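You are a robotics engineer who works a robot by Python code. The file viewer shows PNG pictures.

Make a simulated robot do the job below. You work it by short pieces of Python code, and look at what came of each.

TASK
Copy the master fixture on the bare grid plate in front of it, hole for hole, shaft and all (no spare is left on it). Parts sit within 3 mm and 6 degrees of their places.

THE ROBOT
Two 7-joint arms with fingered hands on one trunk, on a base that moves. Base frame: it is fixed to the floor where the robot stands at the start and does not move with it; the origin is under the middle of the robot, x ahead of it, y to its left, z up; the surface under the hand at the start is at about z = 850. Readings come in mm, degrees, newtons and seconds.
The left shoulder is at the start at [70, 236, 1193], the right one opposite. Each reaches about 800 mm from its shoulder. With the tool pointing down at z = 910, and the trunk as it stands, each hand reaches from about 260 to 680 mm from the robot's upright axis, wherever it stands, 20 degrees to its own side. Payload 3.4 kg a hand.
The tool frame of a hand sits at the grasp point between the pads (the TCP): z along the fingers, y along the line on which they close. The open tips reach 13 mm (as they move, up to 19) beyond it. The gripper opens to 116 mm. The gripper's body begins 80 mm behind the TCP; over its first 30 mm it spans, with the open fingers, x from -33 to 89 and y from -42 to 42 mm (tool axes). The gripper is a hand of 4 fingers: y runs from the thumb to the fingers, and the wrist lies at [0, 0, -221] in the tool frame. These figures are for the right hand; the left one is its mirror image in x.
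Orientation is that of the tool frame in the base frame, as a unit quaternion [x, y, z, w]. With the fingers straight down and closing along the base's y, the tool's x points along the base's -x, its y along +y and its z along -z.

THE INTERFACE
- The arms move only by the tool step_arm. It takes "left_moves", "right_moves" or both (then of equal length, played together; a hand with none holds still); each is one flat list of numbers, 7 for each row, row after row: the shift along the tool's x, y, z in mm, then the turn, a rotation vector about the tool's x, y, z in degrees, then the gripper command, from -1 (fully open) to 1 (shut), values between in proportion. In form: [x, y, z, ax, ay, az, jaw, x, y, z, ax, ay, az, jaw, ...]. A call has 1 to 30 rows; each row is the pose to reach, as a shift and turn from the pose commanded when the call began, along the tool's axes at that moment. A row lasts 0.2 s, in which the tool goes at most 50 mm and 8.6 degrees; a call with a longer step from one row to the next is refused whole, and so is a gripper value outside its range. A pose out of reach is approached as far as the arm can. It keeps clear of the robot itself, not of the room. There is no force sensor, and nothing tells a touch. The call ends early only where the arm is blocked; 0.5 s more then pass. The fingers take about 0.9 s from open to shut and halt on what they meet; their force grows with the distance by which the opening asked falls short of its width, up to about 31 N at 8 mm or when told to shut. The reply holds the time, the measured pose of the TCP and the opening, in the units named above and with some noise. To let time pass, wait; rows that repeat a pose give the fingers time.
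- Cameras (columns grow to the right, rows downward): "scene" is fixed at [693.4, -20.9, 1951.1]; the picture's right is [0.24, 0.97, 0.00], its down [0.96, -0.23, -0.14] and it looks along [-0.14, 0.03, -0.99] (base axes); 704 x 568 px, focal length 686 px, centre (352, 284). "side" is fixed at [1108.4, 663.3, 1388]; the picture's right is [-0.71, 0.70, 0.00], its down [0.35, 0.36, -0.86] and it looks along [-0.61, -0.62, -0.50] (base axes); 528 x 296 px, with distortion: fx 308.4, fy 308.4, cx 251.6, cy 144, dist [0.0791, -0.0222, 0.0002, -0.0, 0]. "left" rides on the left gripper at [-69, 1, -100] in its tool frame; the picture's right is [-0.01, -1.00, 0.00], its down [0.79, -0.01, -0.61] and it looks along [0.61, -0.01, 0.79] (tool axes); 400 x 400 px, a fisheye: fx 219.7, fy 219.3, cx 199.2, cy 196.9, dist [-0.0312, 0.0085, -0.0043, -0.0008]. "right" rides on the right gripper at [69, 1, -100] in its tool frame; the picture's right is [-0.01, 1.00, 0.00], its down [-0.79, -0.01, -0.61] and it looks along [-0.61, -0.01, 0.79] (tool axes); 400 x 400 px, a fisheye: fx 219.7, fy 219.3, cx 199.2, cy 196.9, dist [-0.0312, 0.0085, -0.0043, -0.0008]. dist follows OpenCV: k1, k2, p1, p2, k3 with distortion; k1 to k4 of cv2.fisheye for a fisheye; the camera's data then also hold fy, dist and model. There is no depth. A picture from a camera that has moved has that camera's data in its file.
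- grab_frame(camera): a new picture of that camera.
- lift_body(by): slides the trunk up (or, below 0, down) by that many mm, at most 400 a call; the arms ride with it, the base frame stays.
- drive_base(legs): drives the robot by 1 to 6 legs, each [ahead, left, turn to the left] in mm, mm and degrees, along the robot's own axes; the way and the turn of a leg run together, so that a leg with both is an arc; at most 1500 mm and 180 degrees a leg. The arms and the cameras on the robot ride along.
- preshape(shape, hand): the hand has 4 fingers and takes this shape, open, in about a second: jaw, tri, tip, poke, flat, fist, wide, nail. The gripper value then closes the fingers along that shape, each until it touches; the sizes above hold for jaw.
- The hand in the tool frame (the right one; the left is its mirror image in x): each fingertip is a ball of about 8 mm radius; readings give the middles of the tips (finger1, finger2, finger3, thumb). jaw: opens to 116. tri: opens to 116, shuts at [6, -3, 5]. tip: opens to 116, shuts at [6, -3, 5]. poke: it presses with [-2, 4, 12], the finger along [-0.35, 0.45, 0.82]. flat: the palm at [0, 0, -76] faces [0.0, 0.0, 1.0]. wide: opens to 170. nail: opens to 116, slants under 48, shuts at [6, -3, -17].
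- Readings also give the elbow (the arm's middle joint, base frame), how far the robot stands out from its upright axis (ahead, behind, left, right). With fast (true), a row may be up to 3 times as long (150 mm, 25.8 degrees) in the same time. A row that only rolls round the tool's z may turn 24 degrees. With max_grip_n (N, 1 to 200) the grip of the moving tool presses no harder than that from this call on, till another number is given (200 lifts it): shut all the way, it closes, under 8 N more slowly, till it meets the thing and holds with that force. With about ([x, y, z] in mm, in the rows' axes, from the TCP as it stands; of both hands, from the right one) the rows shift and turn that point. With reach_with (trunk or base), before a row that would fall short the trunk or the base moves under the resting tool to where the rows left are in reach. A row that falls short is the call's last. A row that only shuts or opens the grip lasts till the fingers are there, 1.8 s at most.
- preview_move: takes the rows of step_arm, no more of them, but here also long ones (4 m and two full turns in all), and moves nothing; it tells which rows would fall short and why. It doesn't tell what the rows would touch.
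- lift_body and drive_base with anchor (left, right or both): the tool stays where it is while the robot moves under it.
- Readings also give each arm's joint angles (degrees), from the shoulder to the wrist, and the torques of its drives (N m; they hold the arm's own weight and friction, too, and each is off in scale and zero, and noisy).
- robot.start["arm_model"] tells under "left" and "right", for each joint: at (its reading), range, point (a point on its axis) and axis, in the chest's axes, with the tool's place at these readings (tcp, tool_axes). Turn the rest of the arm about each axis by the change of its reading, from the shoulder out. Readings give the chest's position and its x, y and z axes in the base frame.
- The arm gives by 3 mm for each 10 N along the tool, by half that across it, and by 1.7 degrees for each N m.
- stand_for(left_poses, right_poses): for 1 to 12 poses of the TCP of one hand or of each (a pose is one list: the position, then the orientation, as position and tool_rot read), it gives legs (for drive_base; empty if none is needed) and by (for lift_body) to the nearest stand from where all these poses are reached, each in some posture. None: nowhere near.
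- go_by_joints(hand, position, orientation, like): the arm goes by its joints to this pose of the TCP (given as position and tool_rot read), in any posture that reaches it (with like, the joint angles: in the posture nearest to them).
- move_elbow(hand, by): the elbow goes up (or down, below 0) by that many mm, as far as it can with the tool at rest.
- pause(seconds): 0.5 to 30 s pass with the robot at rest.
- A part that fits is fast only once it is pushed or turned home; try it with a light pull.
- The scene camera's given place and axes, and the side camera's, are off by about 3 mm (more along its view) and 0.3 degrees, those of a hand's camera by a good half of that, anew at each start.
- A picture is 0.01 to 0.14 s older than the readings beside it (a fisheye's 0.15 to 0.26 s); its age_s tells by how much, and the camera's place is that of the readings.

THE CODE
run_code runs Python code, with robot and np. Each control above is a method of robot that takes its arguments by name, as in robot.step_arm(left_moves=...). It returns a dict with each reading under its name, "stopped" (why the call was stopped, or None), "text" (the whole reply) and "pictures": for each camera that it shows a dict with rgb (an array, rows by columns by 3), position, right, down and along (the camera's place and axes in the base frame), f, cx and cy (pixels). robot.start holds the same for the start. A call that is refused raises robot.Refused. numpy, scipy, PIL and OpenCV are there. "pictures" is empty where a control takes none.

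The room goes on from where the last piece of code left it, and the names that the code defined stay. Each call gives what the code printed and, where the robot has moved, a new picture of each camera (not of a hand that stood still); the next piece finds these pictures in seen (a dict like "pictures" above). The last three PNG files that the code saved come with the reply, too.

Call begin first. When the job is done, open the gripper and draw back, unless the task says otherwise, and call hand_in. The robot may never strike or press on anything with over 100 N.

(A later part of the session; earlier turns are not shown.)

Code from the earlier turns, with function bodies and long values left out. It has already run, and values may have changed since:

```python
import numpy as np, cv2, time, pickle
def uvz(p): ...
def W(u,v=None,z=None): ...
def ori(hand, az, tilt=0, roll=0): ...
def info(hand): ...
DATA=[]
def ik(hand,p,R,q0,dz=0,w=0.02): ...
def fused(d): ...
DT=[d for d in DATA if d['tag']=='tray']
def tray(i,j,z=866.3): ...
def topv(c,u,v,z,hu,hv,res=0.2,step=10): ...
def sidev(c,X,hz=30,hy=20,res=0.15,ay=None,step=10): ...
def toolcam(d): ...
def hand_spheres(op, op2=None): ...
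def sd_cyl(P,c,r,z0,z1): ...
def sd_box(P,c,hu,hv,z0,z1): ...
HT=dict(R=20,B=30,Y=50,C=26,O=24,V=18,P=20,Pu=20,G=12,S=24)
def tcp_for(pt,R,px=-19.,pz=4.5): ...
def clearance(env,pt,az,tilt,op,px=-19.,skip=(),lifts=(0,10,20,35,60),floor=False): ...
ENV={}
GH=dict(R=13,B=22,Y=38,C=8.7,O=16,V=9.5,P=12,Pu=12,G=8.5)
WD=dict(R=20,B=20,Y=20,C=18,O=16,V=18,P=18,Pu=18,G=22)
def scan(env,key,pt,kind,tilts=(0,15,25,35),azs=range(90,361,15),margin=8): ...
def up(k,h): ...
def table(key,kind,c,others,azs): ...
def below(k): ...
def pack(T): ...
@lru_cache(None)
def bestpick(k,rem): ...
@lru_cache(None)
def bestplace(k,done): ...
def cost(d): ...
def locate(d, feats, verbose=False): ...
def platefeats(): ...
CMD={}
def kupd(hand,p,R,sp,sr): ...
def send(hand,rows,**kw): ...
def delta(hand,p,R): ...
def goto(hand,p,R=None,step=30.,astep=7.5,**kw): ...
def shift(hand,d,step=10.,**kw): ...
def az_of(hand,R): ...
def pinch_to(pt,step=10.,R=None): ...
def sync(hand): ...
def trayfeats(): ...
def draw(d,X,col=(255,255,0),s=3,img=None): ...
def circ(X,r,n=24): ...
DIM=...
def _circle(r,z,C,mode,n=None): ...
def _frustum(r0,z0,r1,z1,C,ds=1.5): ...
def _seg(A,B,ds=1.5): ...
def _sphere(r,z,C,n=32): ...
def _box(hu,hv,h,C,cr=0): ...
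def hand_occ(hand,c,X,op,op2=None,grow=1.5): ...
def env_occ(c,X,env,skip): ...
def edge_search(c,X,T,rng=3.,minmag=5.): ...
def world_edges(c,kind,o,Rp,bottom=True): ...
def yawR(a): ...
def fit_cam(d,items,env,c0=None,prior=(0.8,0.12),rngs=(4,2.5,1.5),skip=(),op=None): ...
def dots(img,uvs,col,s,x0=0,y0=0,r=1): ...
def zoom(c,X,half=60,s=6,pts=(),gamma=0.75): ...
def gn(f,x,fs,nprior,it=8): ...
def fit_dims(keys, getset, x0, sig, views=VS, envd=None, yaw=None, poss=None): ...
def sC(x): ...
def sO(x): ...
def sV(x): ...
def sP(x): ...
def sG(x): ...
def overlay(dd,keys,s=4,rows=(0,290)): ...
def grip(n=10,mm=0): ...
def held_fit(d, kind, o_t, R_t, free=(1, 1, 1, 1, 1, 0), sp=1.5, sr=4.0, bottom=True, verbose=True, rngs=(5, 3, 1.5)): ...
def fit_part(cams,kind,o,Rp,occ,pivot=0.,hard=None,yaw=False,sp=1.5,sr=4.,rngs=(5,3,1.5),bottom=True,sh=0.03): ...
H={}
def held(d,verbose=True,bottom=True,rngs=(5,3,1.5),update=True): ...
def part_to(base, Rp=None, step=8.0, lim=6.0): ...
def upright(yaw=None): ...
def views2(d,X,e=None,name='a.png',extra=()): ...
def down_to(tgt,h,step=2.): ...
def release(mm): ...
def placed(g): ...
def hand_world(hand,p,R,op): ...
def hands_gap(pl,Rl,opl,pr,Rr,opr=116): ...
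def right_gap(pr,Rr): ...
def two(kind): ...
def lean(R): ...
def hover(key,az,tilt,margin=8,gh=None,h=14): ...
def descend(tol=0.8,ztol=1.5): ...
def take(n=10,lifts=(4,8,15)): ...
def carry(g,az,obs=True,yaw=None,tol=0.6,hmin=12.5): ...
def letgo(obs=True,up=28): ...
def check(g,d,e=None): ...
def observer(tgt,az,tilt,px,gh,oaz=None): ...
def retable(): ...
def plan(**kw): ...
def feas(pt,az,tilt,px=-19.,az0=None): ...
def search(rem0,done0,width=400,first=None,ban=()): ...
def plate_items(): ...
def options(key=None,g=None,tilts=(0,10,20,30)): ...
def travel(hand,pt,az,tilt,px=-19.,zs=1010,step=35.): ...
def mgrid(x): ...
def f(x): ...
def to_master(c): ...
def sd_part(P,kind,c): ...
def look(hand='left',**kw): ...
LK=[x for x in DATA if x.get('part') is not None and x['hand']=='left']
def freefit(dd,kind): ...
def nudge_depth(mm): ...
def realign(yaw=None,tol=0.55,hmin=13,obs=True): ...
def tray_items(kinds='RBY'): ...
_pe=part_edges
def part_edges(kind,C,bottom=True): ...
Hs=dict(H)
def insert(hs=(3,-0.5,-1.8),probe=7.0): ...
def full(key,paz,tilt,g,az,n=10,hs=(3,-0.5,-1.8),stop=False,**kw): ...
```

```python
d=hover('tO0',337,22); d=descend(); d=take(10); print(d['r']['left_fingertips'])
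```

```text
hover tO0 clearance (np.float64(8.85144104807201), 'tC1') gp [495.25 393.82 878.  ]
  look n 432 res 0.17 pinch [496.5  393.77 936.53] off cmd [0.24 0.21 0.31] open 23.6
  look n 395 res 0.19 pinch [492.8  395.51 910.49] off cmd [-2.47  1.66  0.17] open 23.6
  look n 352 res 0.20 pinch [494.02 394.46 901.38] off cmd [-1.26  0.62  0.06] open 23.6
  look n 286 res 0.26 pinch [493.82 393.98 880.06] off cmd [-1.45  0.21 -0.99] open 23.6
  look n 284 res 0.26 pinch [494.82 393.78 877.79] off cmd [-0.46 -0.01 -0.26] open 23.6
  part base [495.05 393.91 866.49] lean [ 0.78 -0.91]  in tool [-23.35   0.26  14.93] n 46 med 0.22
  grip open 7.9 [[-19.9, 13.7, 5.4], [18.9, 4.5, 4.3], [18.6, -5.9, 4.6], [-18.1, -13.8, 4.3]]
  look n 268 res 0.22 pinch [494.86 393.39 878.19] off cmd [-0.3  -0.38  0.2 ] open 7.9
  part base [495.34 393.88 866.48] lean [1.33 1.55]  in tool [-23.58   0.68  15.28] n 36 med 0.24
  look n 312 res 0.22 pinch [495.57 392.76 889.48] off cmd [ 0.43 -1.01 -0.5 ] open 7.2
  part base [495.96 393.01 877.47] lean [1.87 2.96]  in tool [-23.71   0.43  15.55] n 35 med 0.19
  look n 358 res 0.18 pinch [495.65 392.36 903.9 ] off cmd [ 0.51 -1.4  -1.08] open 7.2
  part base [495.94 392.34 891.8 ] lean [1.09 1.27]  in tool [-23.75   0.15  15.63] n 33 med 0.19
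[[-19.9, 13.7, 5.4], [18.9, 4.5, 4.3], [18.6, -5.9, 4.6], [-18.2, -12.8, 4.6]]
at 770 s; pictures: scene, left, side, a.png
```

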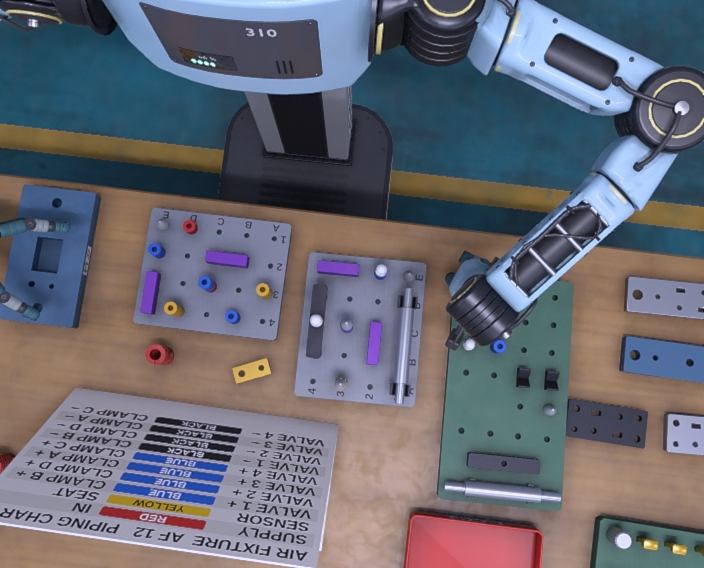

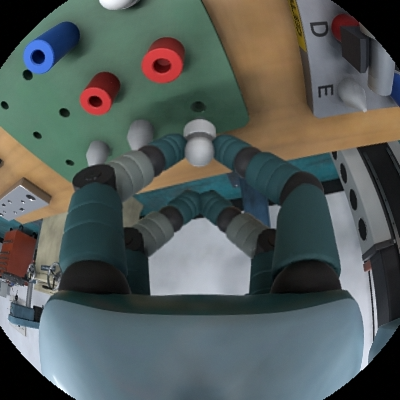

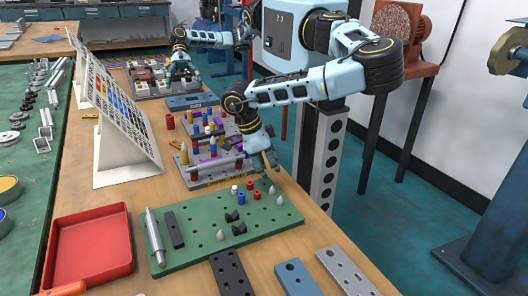

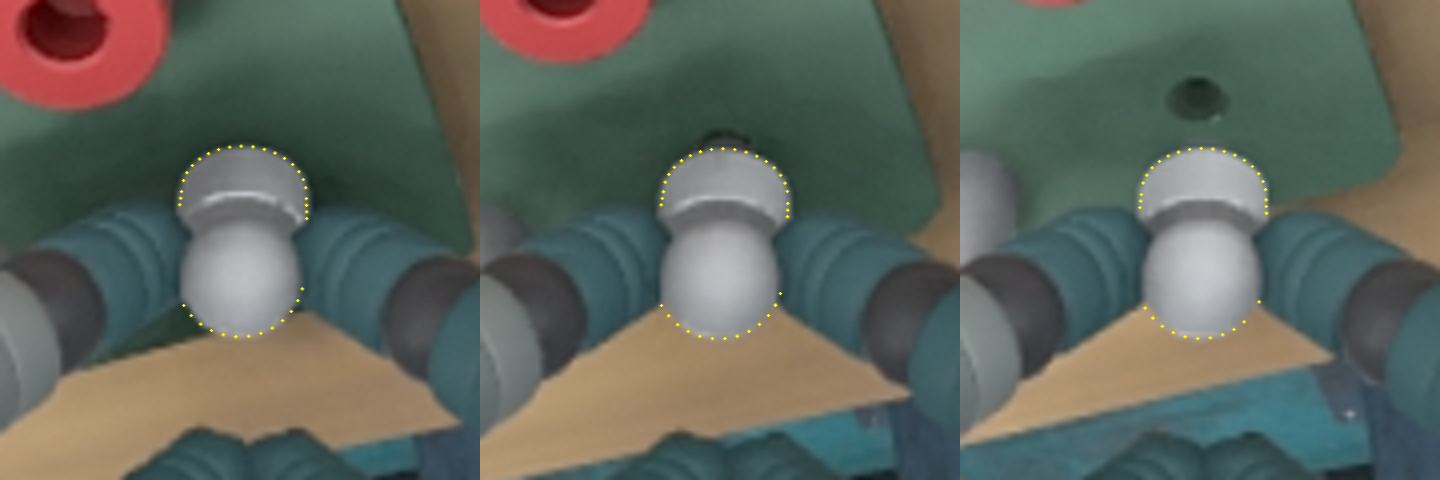

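```python
pre=[x for x in DATA[-12:] if x['hand']=='left' and x['r']['left_opening']>20 and x['pinch'][1]>380]
print(len(pre))
for x in pre: x['ce']=x['cp']
ENV['tO0']=('O',uvz(tray(0,0)))
def sO(x): DIM.update(orr=x[0],ob=x[1],oz=x[2])
_=fit_dims(['tO0'],sO,np.array([9,8,16.]),1.0,views=pre+[DT[1],DT[6]])
del ENV['tO0']
held(d)
d=carry('E2o',180)
```

```text
5
['tO0'] dims [ 8.94  7.85 16.19] med 0.16471380869555785 
 [[-0.49  0.15 -0.  ]]
  part base [495.86 392.4  892.  ] lean [1.51 0.98]  in tool [-23.59   0.17  15.48] n 36 med 0.17
carry E2o clearance (np.float64(27.66008949354333), 'pE34') tgt [ 489.82 -112.36  896.  ]
  gap between hands 38
  look n 8 res 0.05 pinch [ 489.56 -111.36  946.73] off cmd [-0.8   0.09 -0.75] open 6.8
  part base [ 489.44 -111.64  934.43] lean [-1.22 -0.64]  in tool [-23.72   0.3   15.86] n 34 med 0.10
  look n 7 res 0.05 pinch [ 489.79 -110.82  930.06] off cmd [-0.36  1.07 -0.31] open 6.7
  part base [ 489.38 -111.22  917.7 ] lean [ 0.11 -0.24]  in tool [-23.72   0.32  15.93] n 34 med 0.14
  look n 6 res 0.05 pinch [ 489.1  -111.36  920.9 ] off cmd [-1.08  0.53  0.01] open 6.7
  part base [ 488.67 -111.79  908.54] lean [ 0.19 -0.07]  in tool [-23.73   0.35  15.93] n 36 med 0.12
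  look n 6 res 0.04 pinch [ 488.84 -111.67  921.81] off cmd [-1.37  0.21  0.92] open 6.7
  part base [ 488.39 -112.1   909.45] lean [ 0.31 -0.02]  in tool [-23.75   0.34  15.92] n 36 med 0.12
  look n 6 res 0.04 pinch [ 489.61 -111.99  920.54] off cmd [-0.63 -0.09 -0.35] open 6.7
  part base [ 489.14 -112.41  908.16] lean [ 0.39 -0.09]  in tool [-23.77   0.33  15.93] n 36 med 0.11
  look n 7 res 0.06 pinch [ 490.37 -112.09  921.28] off cmd [ 0.11 -0.16  0.39] open 6.7
  part base [ 489.85 -112.52  908.89] lean [ 0.64 -0.08]  in tool [-23.83   0.33  15.93] n 36 med 0.12
  tip error [-0.07 -0.15  3.89]
at 789 s; pictures: scene, left, side, b.png
```

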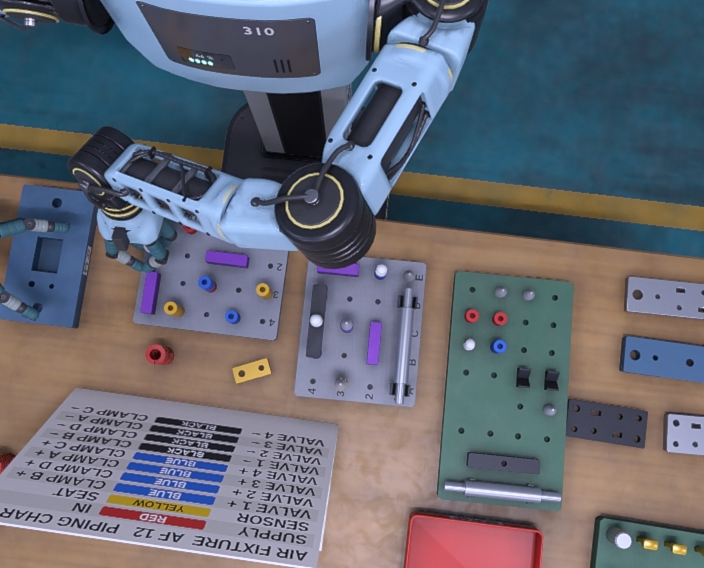

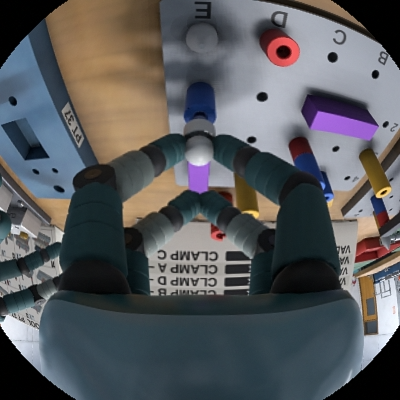

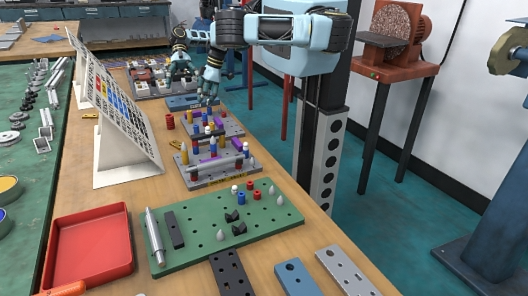

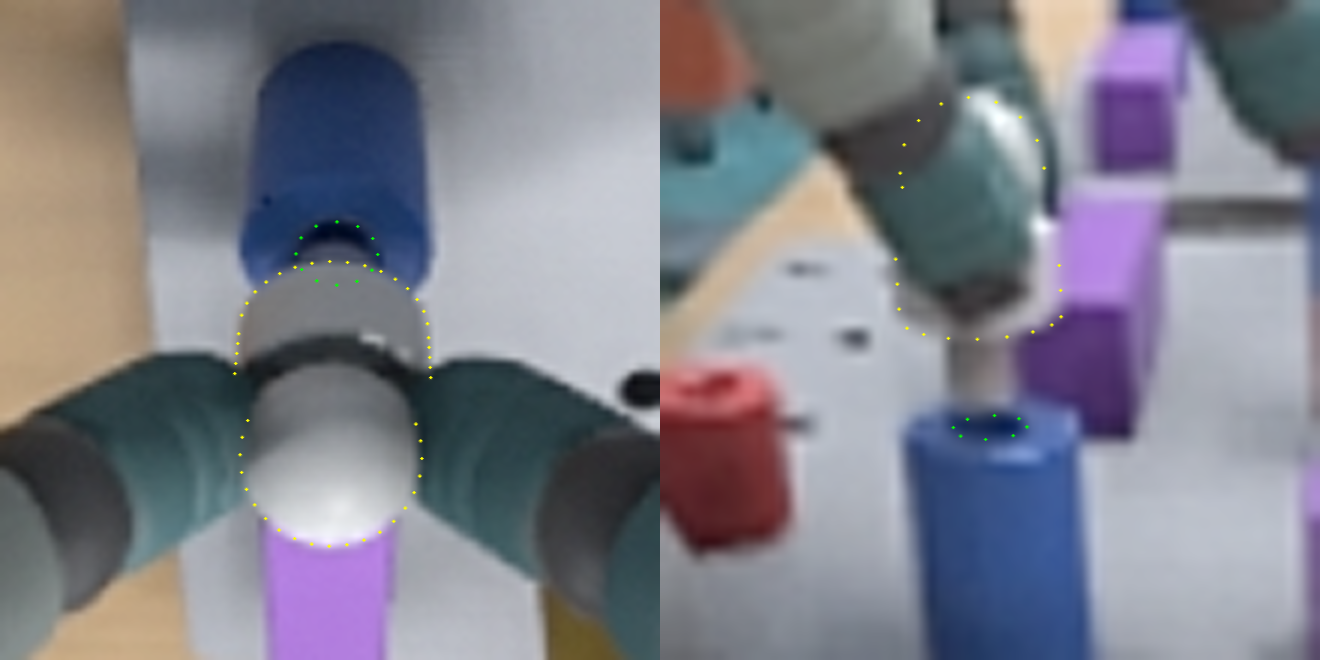

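```python
d=insert(); d=letgo(); info('left')
options('tR0','A1r',(10,20,30)); options(None,'B4r',(10,20,30))
```

```text
part base [ 489.76 -112.08  902.43] lean [ 1.01 -0.13]  in tool [-23.9    0.32  15.93] n 35 med 0.10
  part base [ 490.21 -112.33  899.14] lean [ 1.47 -0.42]  in tool [-24.     0.27  15.93] n 36 med 0.12
  part base [ 489.83 -112.56  895.9 ] lean [-0.6  -0.77]  in tool [-23.6    0.26  16.03] n 35 med 0.12
  part base [ 489.6  -113.47  896.09] lean [-0.84 -2.61]  in tool [-23.4    0.23  15.68] n 37 med 0.15
  open 26.6
  look n 7 res 0.06 pinch [ 490.04 -112.21  934.79] off cmd [-0.29 -0.28  0.19] open 26.6
  check E2o offset [ 0.21 -0.39 -0.  ] lean [-1.15 -0.32] yaw 0.0 n 47 med 0.18
left uvz [ 508.17 -112.05  945.8 ] open 26.6 joints [95.5, -15.4, -105.1, 93.9, 74.3, -79.8, 22.3] elbow [ 492.  182. 1242.]
tR0 tilt 10 [(10.7, 405), (8.2, 400), (7.4, 115), (5.8, 395), (5.1, 335)]
tR0 tilt 20 [(8.3, 405), (5.9, 400), (4.3, 340), (4.3, 115), (4.1, 335)]
tR0 tilt 30 [(5.6, 405), (4.6, 255), (4.2, 320), (4.2, 130), (4.0, 315)]
A1r tilt 10 {60: 13, 80: 6, 100: -2, 120: 6, 140: 12, 160: 0, 180: 0, 200: 11, 220: 9, 240: 9, 260: 18, 280: 18, 300: 26}
A1r tilt 20 {60: 15, 80: 9, 100: 0, 120: 7, 140: 14, 160: 2, 180: 4, 200: 14, 220: 10, 240: 7, 260: 14, 280: 17, 300: 21}
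A1r tilt 30 {60: 10, 80: 12, 100: 5, 120: 12, 140: 18, 160: 7, 180: 8, 200: 16, 220: 11, 240: 5, 260: 10, 280: 17, 300: 16}
B4r tilt 10 {60: 6, 80: 1, 100: 8, 120: 16, 140: 12, 160: 16, 180: 25, 200: 15, 220: 12, 240: 16, 260: 7, 280: 1, 300: 7}
B4r tilt 20 {60: 9, 80: 5, 100: 11, 120: 17, 140: 11, 160: 13, 180: 21, 200: 12, 220: 11, 240: 18, 260: 10, 280: 4, 300: 9}
B4r tilt 30 {60: 9, 80: 10, 100: 15, 120: 18, 140: 10, 160: 10, 180: 16, 200: 9, 220: 11, 240: 19, 260: 14, 280: 10, 300: 9}
at 800 s; pictures: scene, left, side, c.png
```

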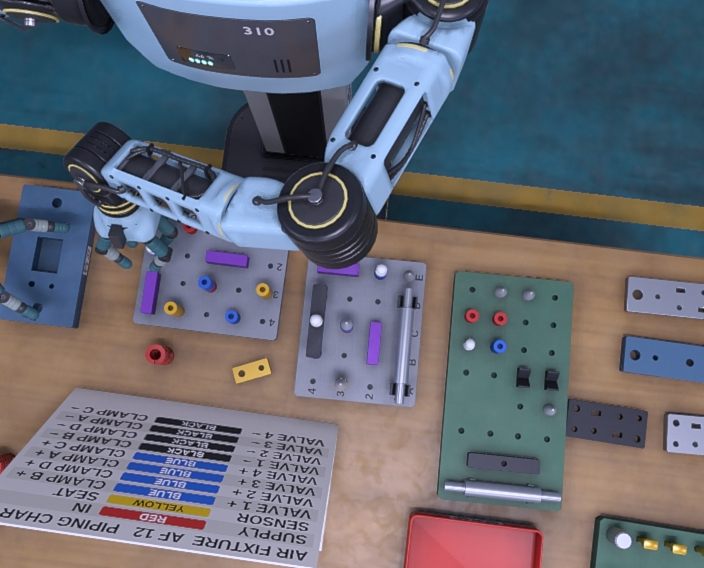

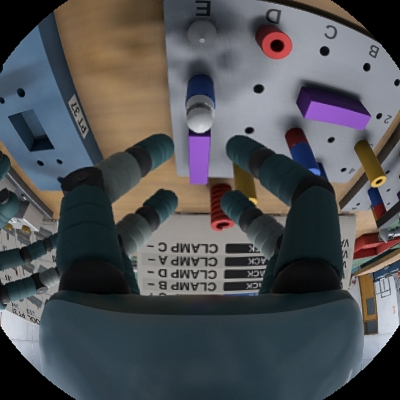

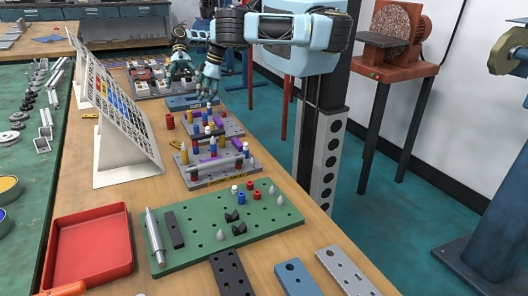

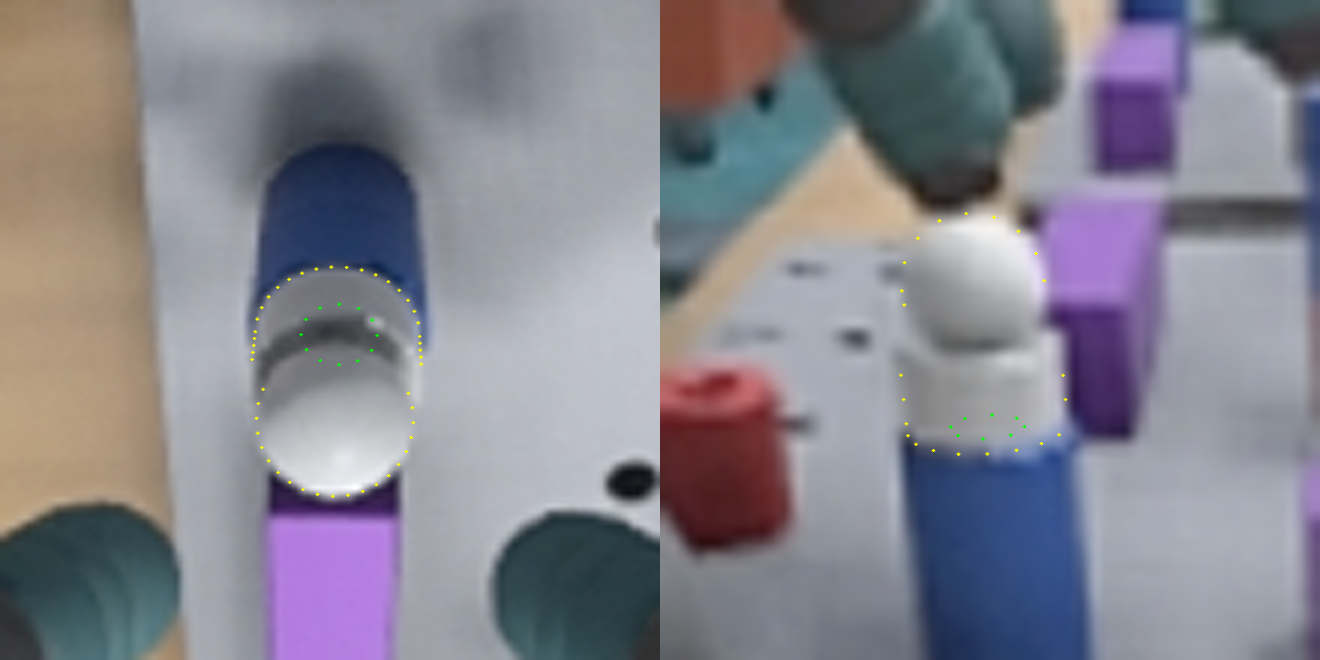

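```python
kind,c=ENV['tR0']
for t in (10,15,20): print(t,{a:round(float(clearance(ENV,c+[0,0,13],a,t,28,skip=('tR0',),lifts=(0,12,30))[0]),1) for a in (85,90,95,100,105,110,115,400,405,410,415)})
for a in (100,405): print(a,ik('left',tcp_for(W(c+[0,0,13]),ori('left',a,15)),ori('left',a,15),np.array([80,80,-90,115,85,-85,a-245.]))[:2])
```

```text
10 {85: -0.1, 90: 0.1, 95: 0.8, 100: 2.0, 105: 3.6, 110: 5.5, 115: 7.4, 400: 8.2, 405: 10.7, 410: 11.4, 415: 9.0}
15 {85: -0.3, 90: 0.1, 95: 1.0, 100: 2.5, 105: 4.1, 110: 6.0, 115: 5.8, 400: 7.1, 405: 9.6, 410: 10.3, 415: 7.9}
20 {85: -0.5, 90: 0.1, 95: 1.3, 100: 2.9, 105: 4.6, 110: 5.7, 115: 4.3, 400: 5.9, 405: 8.3, 410: 9.0, 415: 6.6}
100 (array([  73.16,   87.55,  -95.56,  114.82,   92.96,  -61.16, -146.58]), np.float64(0.0034980690610685217))
405 (array([ 73.24,  80.19, -93.67, 108.25,  95.65, -76.33, 160.35]), np.float64(0.0017563766141243265))
at 800 s; pictures: none, as the robot has not moved
```

```python
d=full('tR0',406,17,'B4r',180,stop=True)
```

```text
hover tR0 clearance (np.float64(9.624601955875281), 'tR1') gp [539.25 394.15 879.3 ]
  look n 373 res 0.16 pinch [537.59 392.69 932.83] off cmd [-0.9  -0.51 -0.12] open 27.7
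  look n 354 res 0.19 pinch [538.82 394.62 905.59] off cmd [-0.56  0.54 -0.76] open 27.7
  look n 352 res 0.19 pinch [538.92 394.55 896.18] off cmd [-0.35  0.36 -1.18] open 27.7
  look n 342 res 0.21 pinch [540.2  394.04 881.17] off cmd [ 0.93 -0.15 -1.2 ] open 27.7
  look n 341 res 0.21 pinch [539.19 393.86 878.69] off cmd [-0.07 -0.33 -0.67] open 27.7
  part base [539.15 394.14 866.32] lean [0.08 0.34]  in tool [-22.74   0.22  16.29] n 87 med 0.29
  grip open 9.1 [[-18.6, 14.8, 4.7], [19.2, 5.1, 3.3], [18.0, -6.5, 3.7], [-18.5, -13.6, 4.4]]
  look n 270 res 0.21 pinch [539.14 393.88 878.58] off cmd [-0.11 -0.22 -0.62] open 9.1
  part base [538.83 394.33 866.52] lean [0.13 0.73]  in tool [-22.58   0.53  16.01] n 66 med 0.33
  look n 279 res 0.20 pinch [538.69 394.17 889.29] off cmd [-0.56  0.07 -1.91] open 9.1
  part base [538.54 394.63 877.1 ] lean [-0.54  0.56]  in tool [-22.74   0.42  16.11] n 65 med 0.30
  look n 291 res 0.17 pinch [539.5  394.48 905.66] off cmd [ 0.26  0.39 -0.51] open 9.1
  part base [539.11 394.9  893.45] lean [0.37 0.86]  in tool [-22.56   0.58  16.18] n 65 med 0.30
carry B4r clearance (np.float64(22.408931003722728), 'pA3y') tgt [581.62  21.5  896.  ]
  gap between hands 188
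  look n 663 res 0.21 pinch [581.07  22.11 946.79] off cmd [-0.41  0.17 -1.51] open 8.9
  part base [581.09  21.78 934.64] lean [-1.06  0.7 ]  in tool [-22.55   0.33  16.12] n 66 med 0.27
  look n 652 res 0.22 pinch [580.81  21.28 930.71] off cmd [-1.06 -0.4   0.64] open 9.9
  part base [580.62  20.8  918.48] lean [-0.01 -3.42]  in tool [-22.62   0.64  16.17] n 66 med 0.36
  look n 642 res 0.23 pinch [582.3   22.18 921.57] off cmd [ 0.5  -0.58  0.86] open 8.9
  part base [582.02  21.43 909.17] lean [0.41 0.75]  in tool [-22.73   0.22  16.35] n 64 med 0.30
  tip error [ 0.34 -0.19  4.17]
  free 1.54
at 843 s; pictures: scene, left, side, a.png, b.png
```

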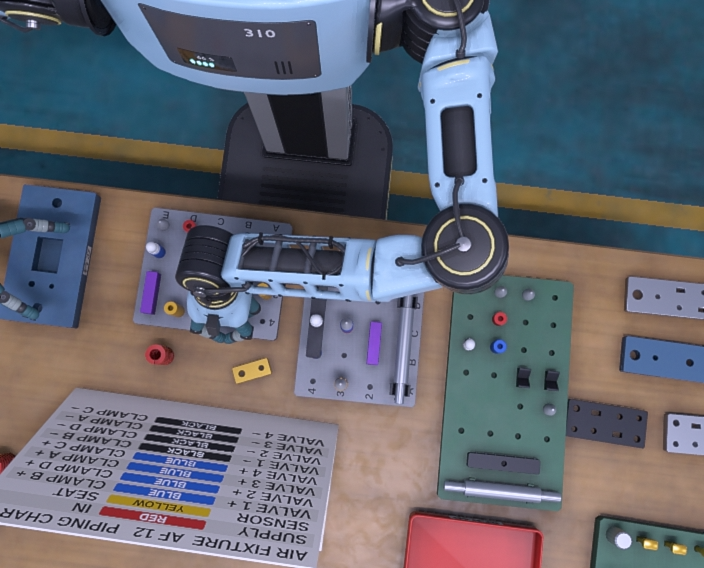

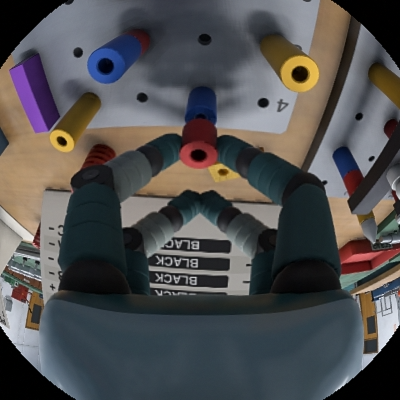

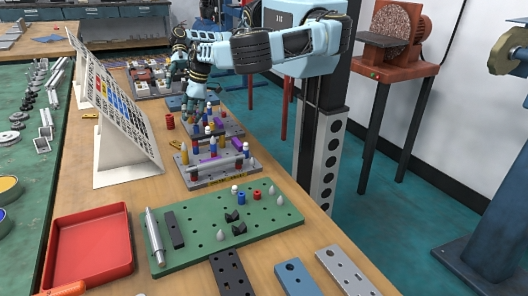

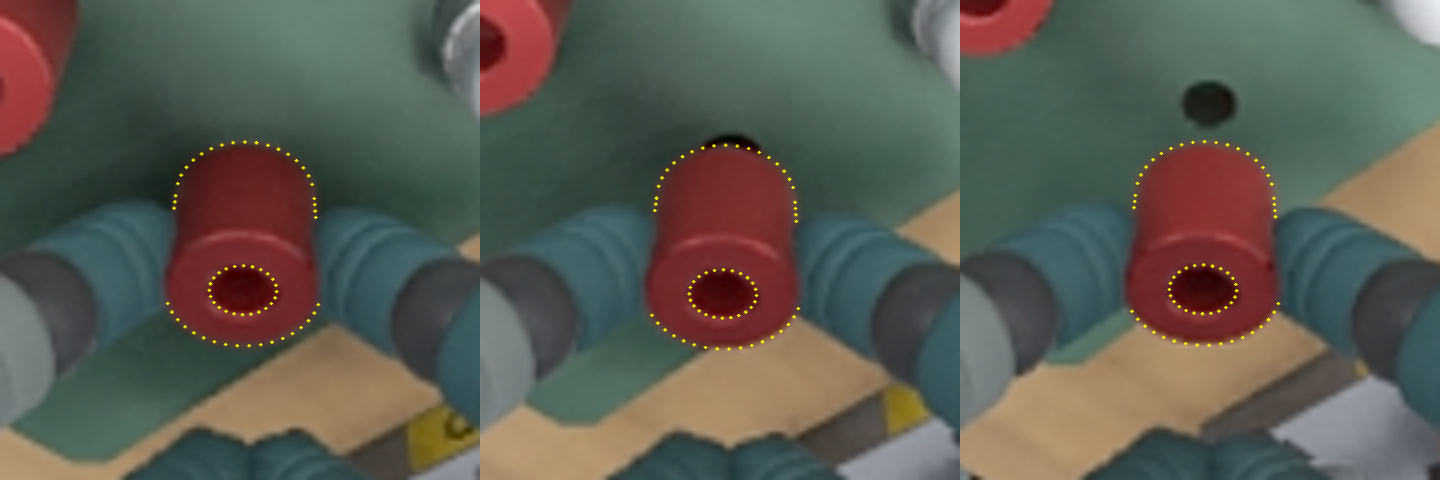

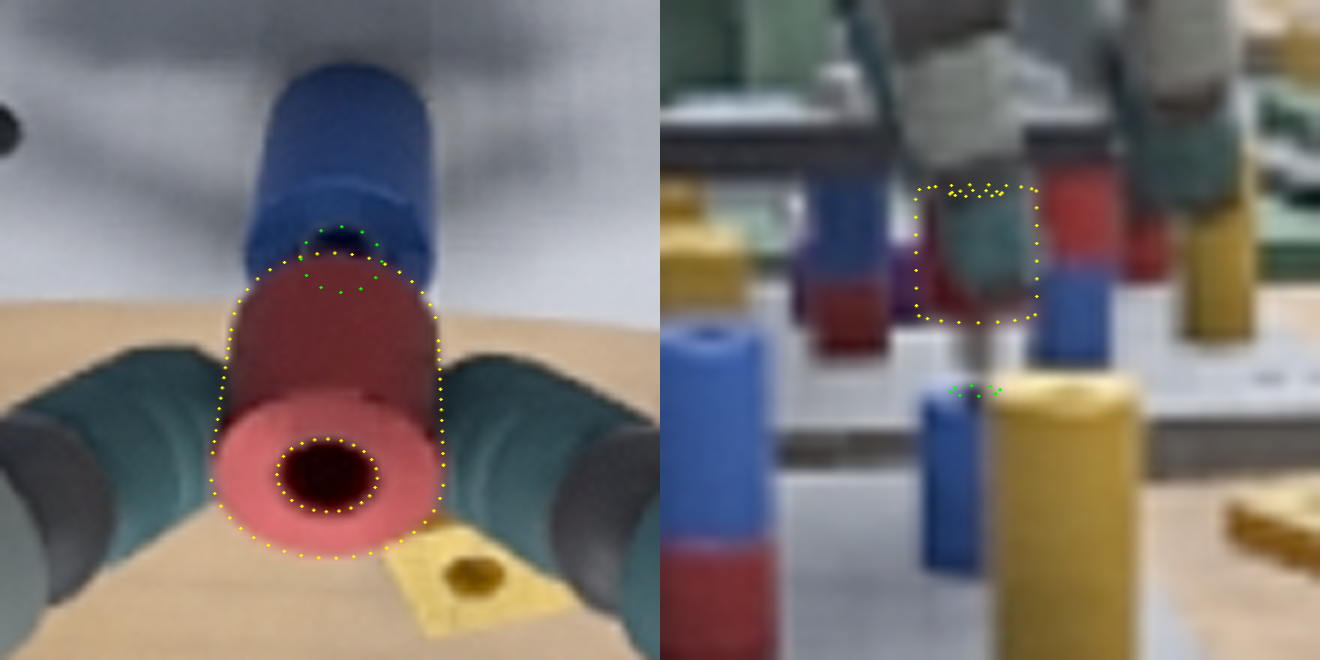

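```python
d=insert(); d=letgo()
options('tR1','A1r',(10,20,30))
```

```text
part base [581.96  21.1  902.76] lean [1.23 0.53]  in tool [-22.92   0.19  16.34] n 67 med 0.25
  part base [580.83  20.78 897.24] lean [1.7  1.69]  in tool [-23.04   0.33  16.37] n 66 med 0.24
  part base [581.03  21.12 895.98] lean [0.79 0.41]  in tool [-22.67   0.01  15.96] n 67 med 0.30
  part base [581.35  21.14 895.81] lean [1.09 0.39]  in tool [-22.71  -0.04  15.91] n 67 med 0.31
  open 28.8
  look n 677 res 0.23 pinch [581.61  23.43 934.75] off cmd [-0.25  1.12  0.14] open 28.8
  check B4r offset [-0.07 -0.38 -0.  ] lean [-0.1   0.36] yaw 0.0 n 86 med 0.13
tR1 tilt 10 [(6.7, 360), (5.1, 365), (4.6, 180), (4.5, 355), (2.4, 305)]
tR1 tilt 20 [(10.9, 360), (8.5, 365), (7.9, 355), (5.2, 180), (5.1, 370)]
tR1 tilt 30 [(14.7, 360), (12.2, 365), (11.7, 355), (9.1, 370), (8.6, 350)]
A1r tilt 10 {60: 13, 80: 6, 100: -2, 120: 6, 140: 12, 160: 0, 180: 0, 200: 11, 220: 9, 240: 9, 260: 18, 280: 18, 300: 26}
A1r tilt 20 {60: 15, 80: 9, 100: 0, 120: 7, 140: 14, 160: 2, 180: 4, 200: 14, 220: 10, 240: 7, 260: 14, 280: 17, 300: 21}
A1r tilt 30 {60: 10, 80: 12, 100: 5, 120: 12, 140: 18, 160: 7, 180: 8, 200: 16, 220: 11, 240: 5, 260: 10, 280: 17, 300: 16}
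at 853 s; pictures: scene, left, side, c.png
```

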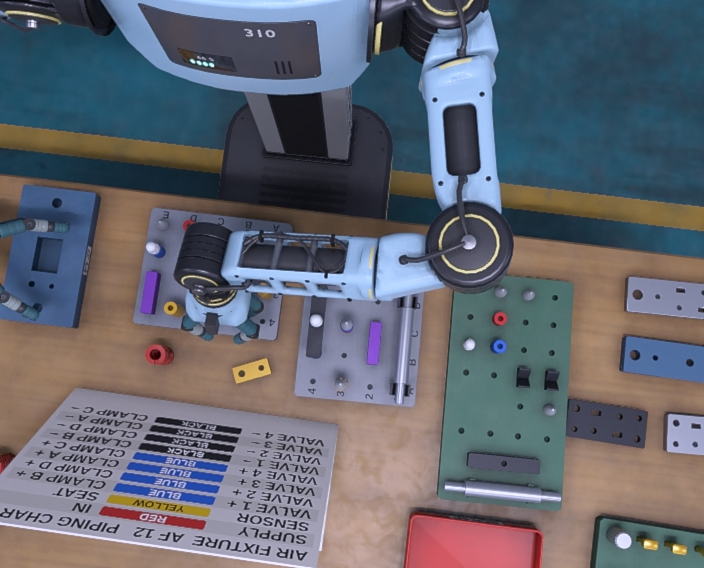

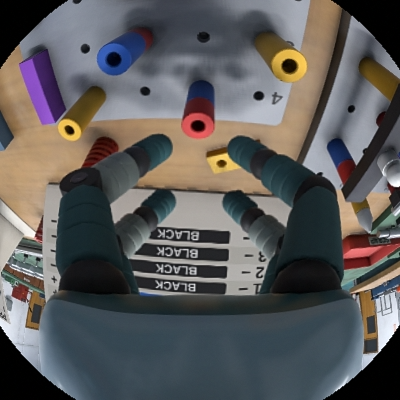

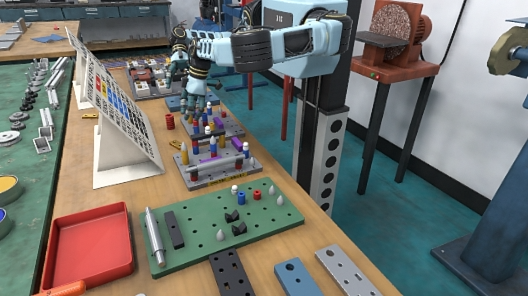

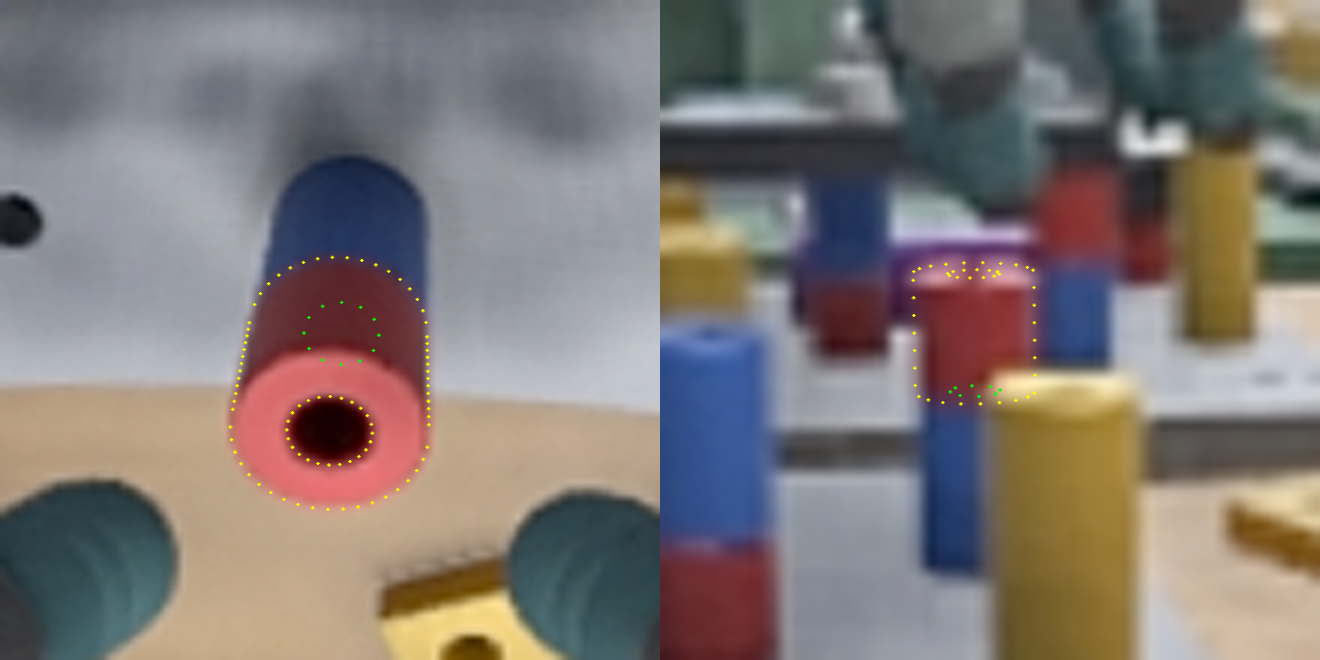

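```python
d=full('tR1',360,23,'A1r',290,stop=True)
```

```text
hover tR1 clearance (np.float64(12.10352261547324), 'tC2') gp [538.9  438.15 879.3 ]
  look n 402 res 0.18 pinch [538.64 438.66 931.81] off cmd [-0.48  0.18 -0.41] open 29.1
  look n 379 res 0.18 pinch [539.56 437.45 904.86] off cmd [ 0.65 -0.67 -1.45] open 29.1
  look n 378 res 0.19 pinch [538.78 437.29 896.85] off cmd [-0.12 -0.82 -0.45] open 29.1
  look n 395 res 0.21 pinch [537.66 437.4  882.68] off cmd [-1.25 -0.86  0.37] open 29.1
  look n 388 res 0.21 pinch [538.22 438.23 879.48] off cmd [-0.66 -0.02  0.21] open 29.1
  part base [539.04 438.23 866.33] lean [-0.63 -0.38]  in tool [-24.91  -0.03  16.27] n 87 med 0.37
  grip open 10.3 [[-19.5, 15.5, 4.1], [19.9, 5.8, 3.9], [18.9, -6.1, 3.7], [-19.5, -13.8, 3.4]]
  look n 309 res 0.20 pinch [538.26 438.28 879.52] off cmd [-0.45  0.03  0.2 ] open 10.3
  part base [538.98 438.67 866.69] lean [-0.17 -0.5 ]  in tool [-24.7    0.36  16.02] n 68 med 0.41
  look n 293 res 0.19 pinch [538.28 438.31 891.95] off cmd [-0.43  0.07  0.62] open 10.3
  part base [539.06 438.57 879.06] lean [-0.42 -0.12]  in tool [-24.77   0.23  16.05] n 68 med 0.33
  look n 277 res 0.20 pinch [537.27 437.72 908.45] off cmd [-1.45 -0.51  2.11] open 10.3
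  part base [537.54 437.99 895.58] lean [ 1.77 -0.27]  in tool [-24.28   0.27  16.23] n 68 med 0.39
carry A1r clearance (np.float64(17.15214038277947), 'pA3y') tgt [447.3  68.5 866. ]
  gap between hands 180
  look n 262 res 0.17 pinch [448.11  66.9  918.61] off cmd [ 0.4  -0.88 -0.21] open 10.2
  part base [448.31  66.49 905.5 ] lean [-0.77 -1.2 ]  in tool [-24.49   0.01  16.41] n 67 med 0.32
  look n 265 res 0.22 pinch [447.83  68.3  902.18] off cmd [ 0.55 -0.92  1.13] open 10.2
  part base [447.97  67.51 889.06] lean [-0.22  0.64]  in tool [-24.66   0.04  16.36] n 67 med 0.31
  look n 240 res 0.27 pinch [446.37  68.33 892.61] off cmd [-0.8  -1.01  1.  ] open 10.2
  part base [446.44  67.3  879.41] lean [-0.06  1.63]  in tool [-24.86  -0.1   16.38] n 67 med 0.31
  look n 246 res 0.23 pinch [447.55  67.96 892.04] off cmd [ 0.34 -1.11  0.22] open 10.2
  part base [447.63  67.26 878.78] lean [-0.22  0.17]  in tool [-24.86  -0.03  16.41] n 68 med 0.23
  look n 239 res 0.24 pinch [446.42  68.58 892.58] off cmd [-0.76 -0.49  0.74] open 10.2
  part base [446.61  67.96 879.33] lean [-1.04 -0.27]  in tool [-24.81   0.1   16.42] n 66 med 0.22
  look n 233 res 0.25 pinch [446.68  69.48 891.27] off cmd [-0.4   0.46 -0.52] open 10.2
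  part base [446.84  68.83 878.03] lean [-0.5  0. ]  in tool [-24.83   0.05  16.41] n 67 med 0.23
  tip error [-0.38  0.33  3.03]
  free 1.51
at 895 s; pictures: scene, left, side, a.png, b.png
```

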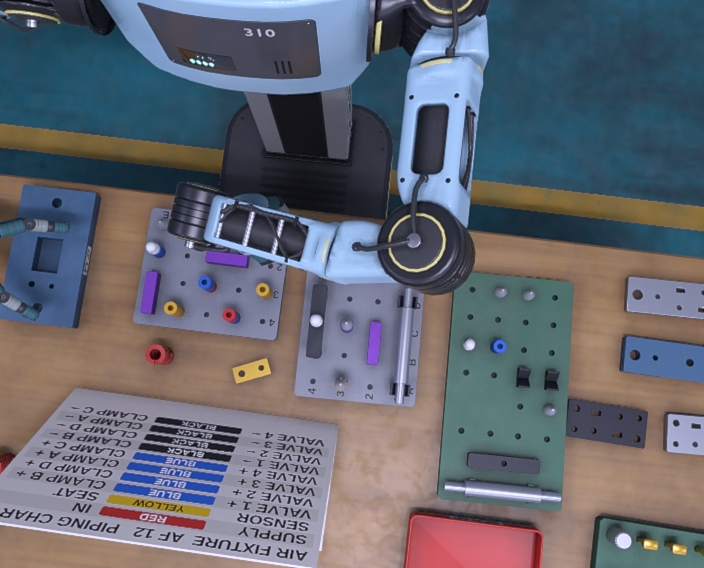

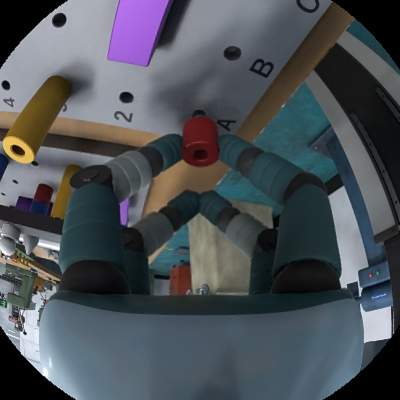

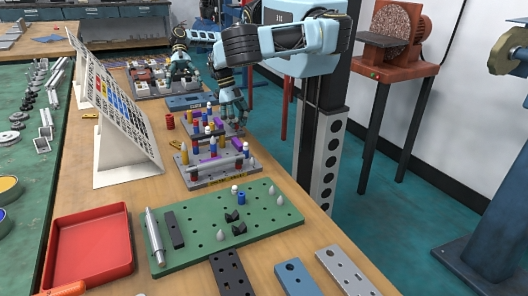

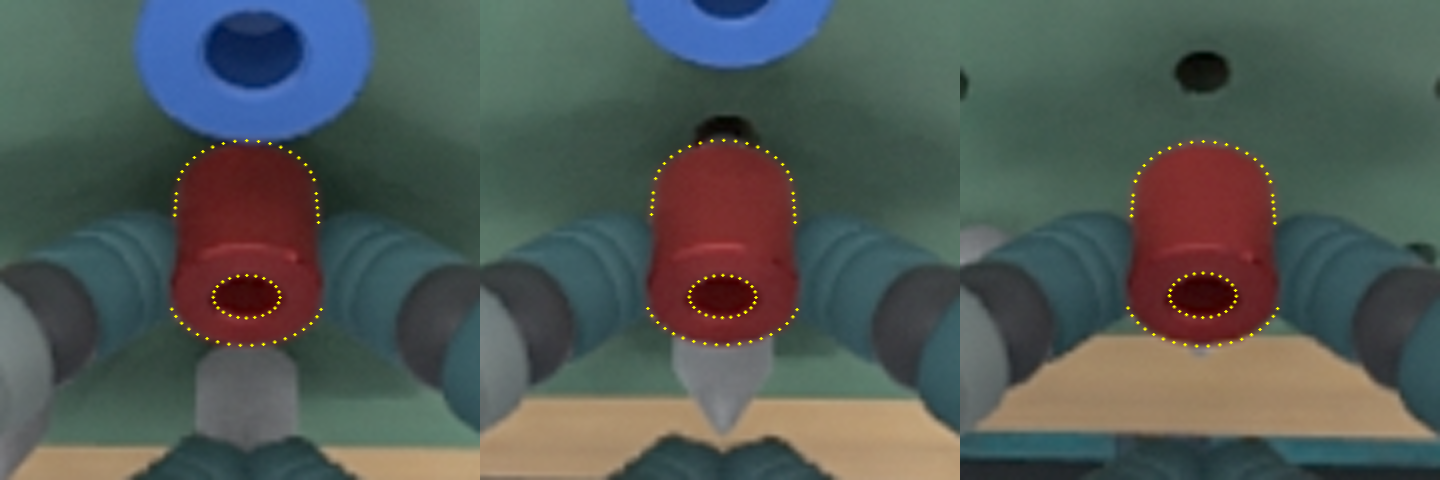

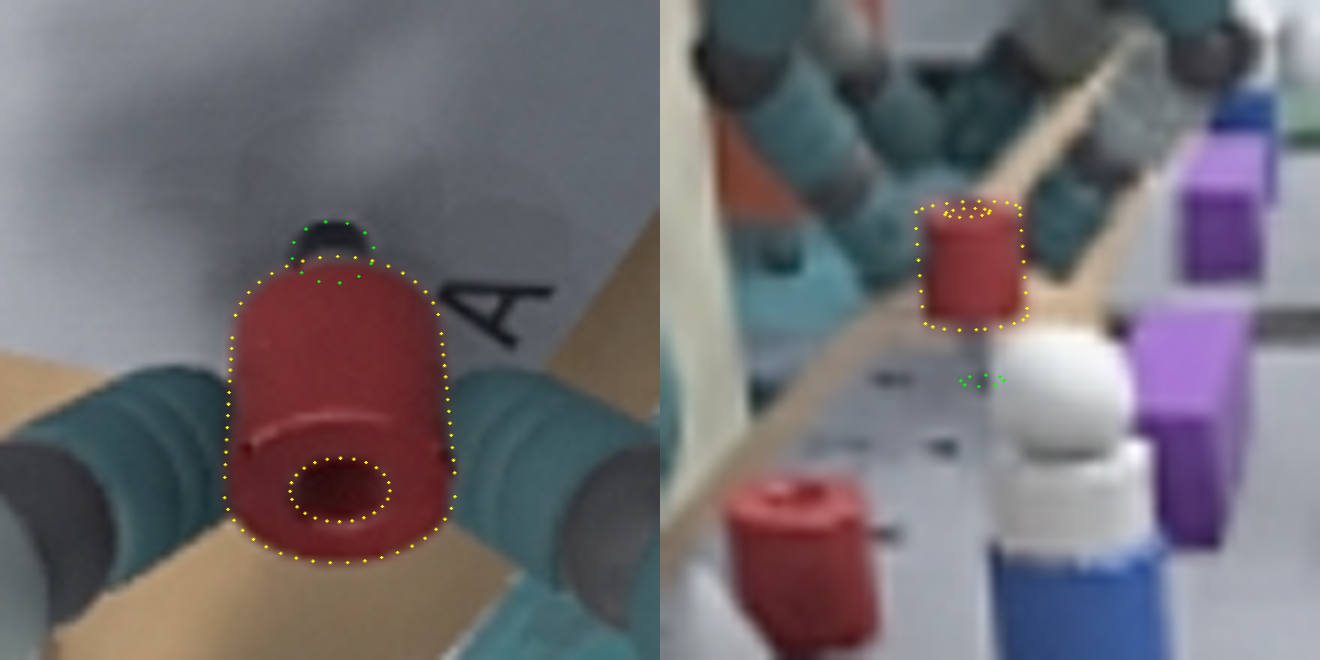

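```python
d=insert(); d=letgo()
options('tC4','A3c',(20,30))
```

```text
part base [447.18  68.11 872.32] lean [-0.03 -0.86]  in tool [-24.57  -0.11  16.44] n 66 med 0.41
  part base [446.78  68.29 869.34] lean [ 0.87 -1.15]  in tool [-24.46  -0.24  16.48] n 66 med 0.32
  part base [447.16  68.83 865.94] lean [-1.99  0.95]  in tool [-25.07   0.27  16.24] n 67 med 0.39
  part base [447.37  69.06 865.78] lean [ 0.78 -0.02]  in tool [-24.47  -0.08  15.98] n 66 med 0.39
  open 30.5
  look n 313 res 0.22 pinch [447.62  68.07 905.83] off cmd [ 0.5  -1.02  0.37] open 30.5
  check A1r offset [-0.2   0.57 -0.02] lean [ 0.57 -1.66] yaw 0.0 n 87 med 0.27
tC4 tilt 20 [(18.8, 190), (17.4, 185), (16.6, 195), (14.6, 180), (14.2, 200)]
tC4 tilt 30 [(16.4, 190), (14.8, 195), (13.4, 185), (12.4, 200), (10.7, 180)]
A3c tilt 20 {60: 25, 80: 22, 100: 17, 120: 19, 140: 22, 160: 17, 180: 19, 200: 27, 220: 23, 240: 23, 260: 27, 280: 31, 300: 29}
A3c tilt 30 {60: 17, 80: 22, 100: 23, 120: 26, 140: 28, 160: 24, 180: 24, 200: 28, 220: 23, 240: 22, 260: 25, 280: 32, 300: 33}
at 905 s; pictures: scene, left, side, c.png
```

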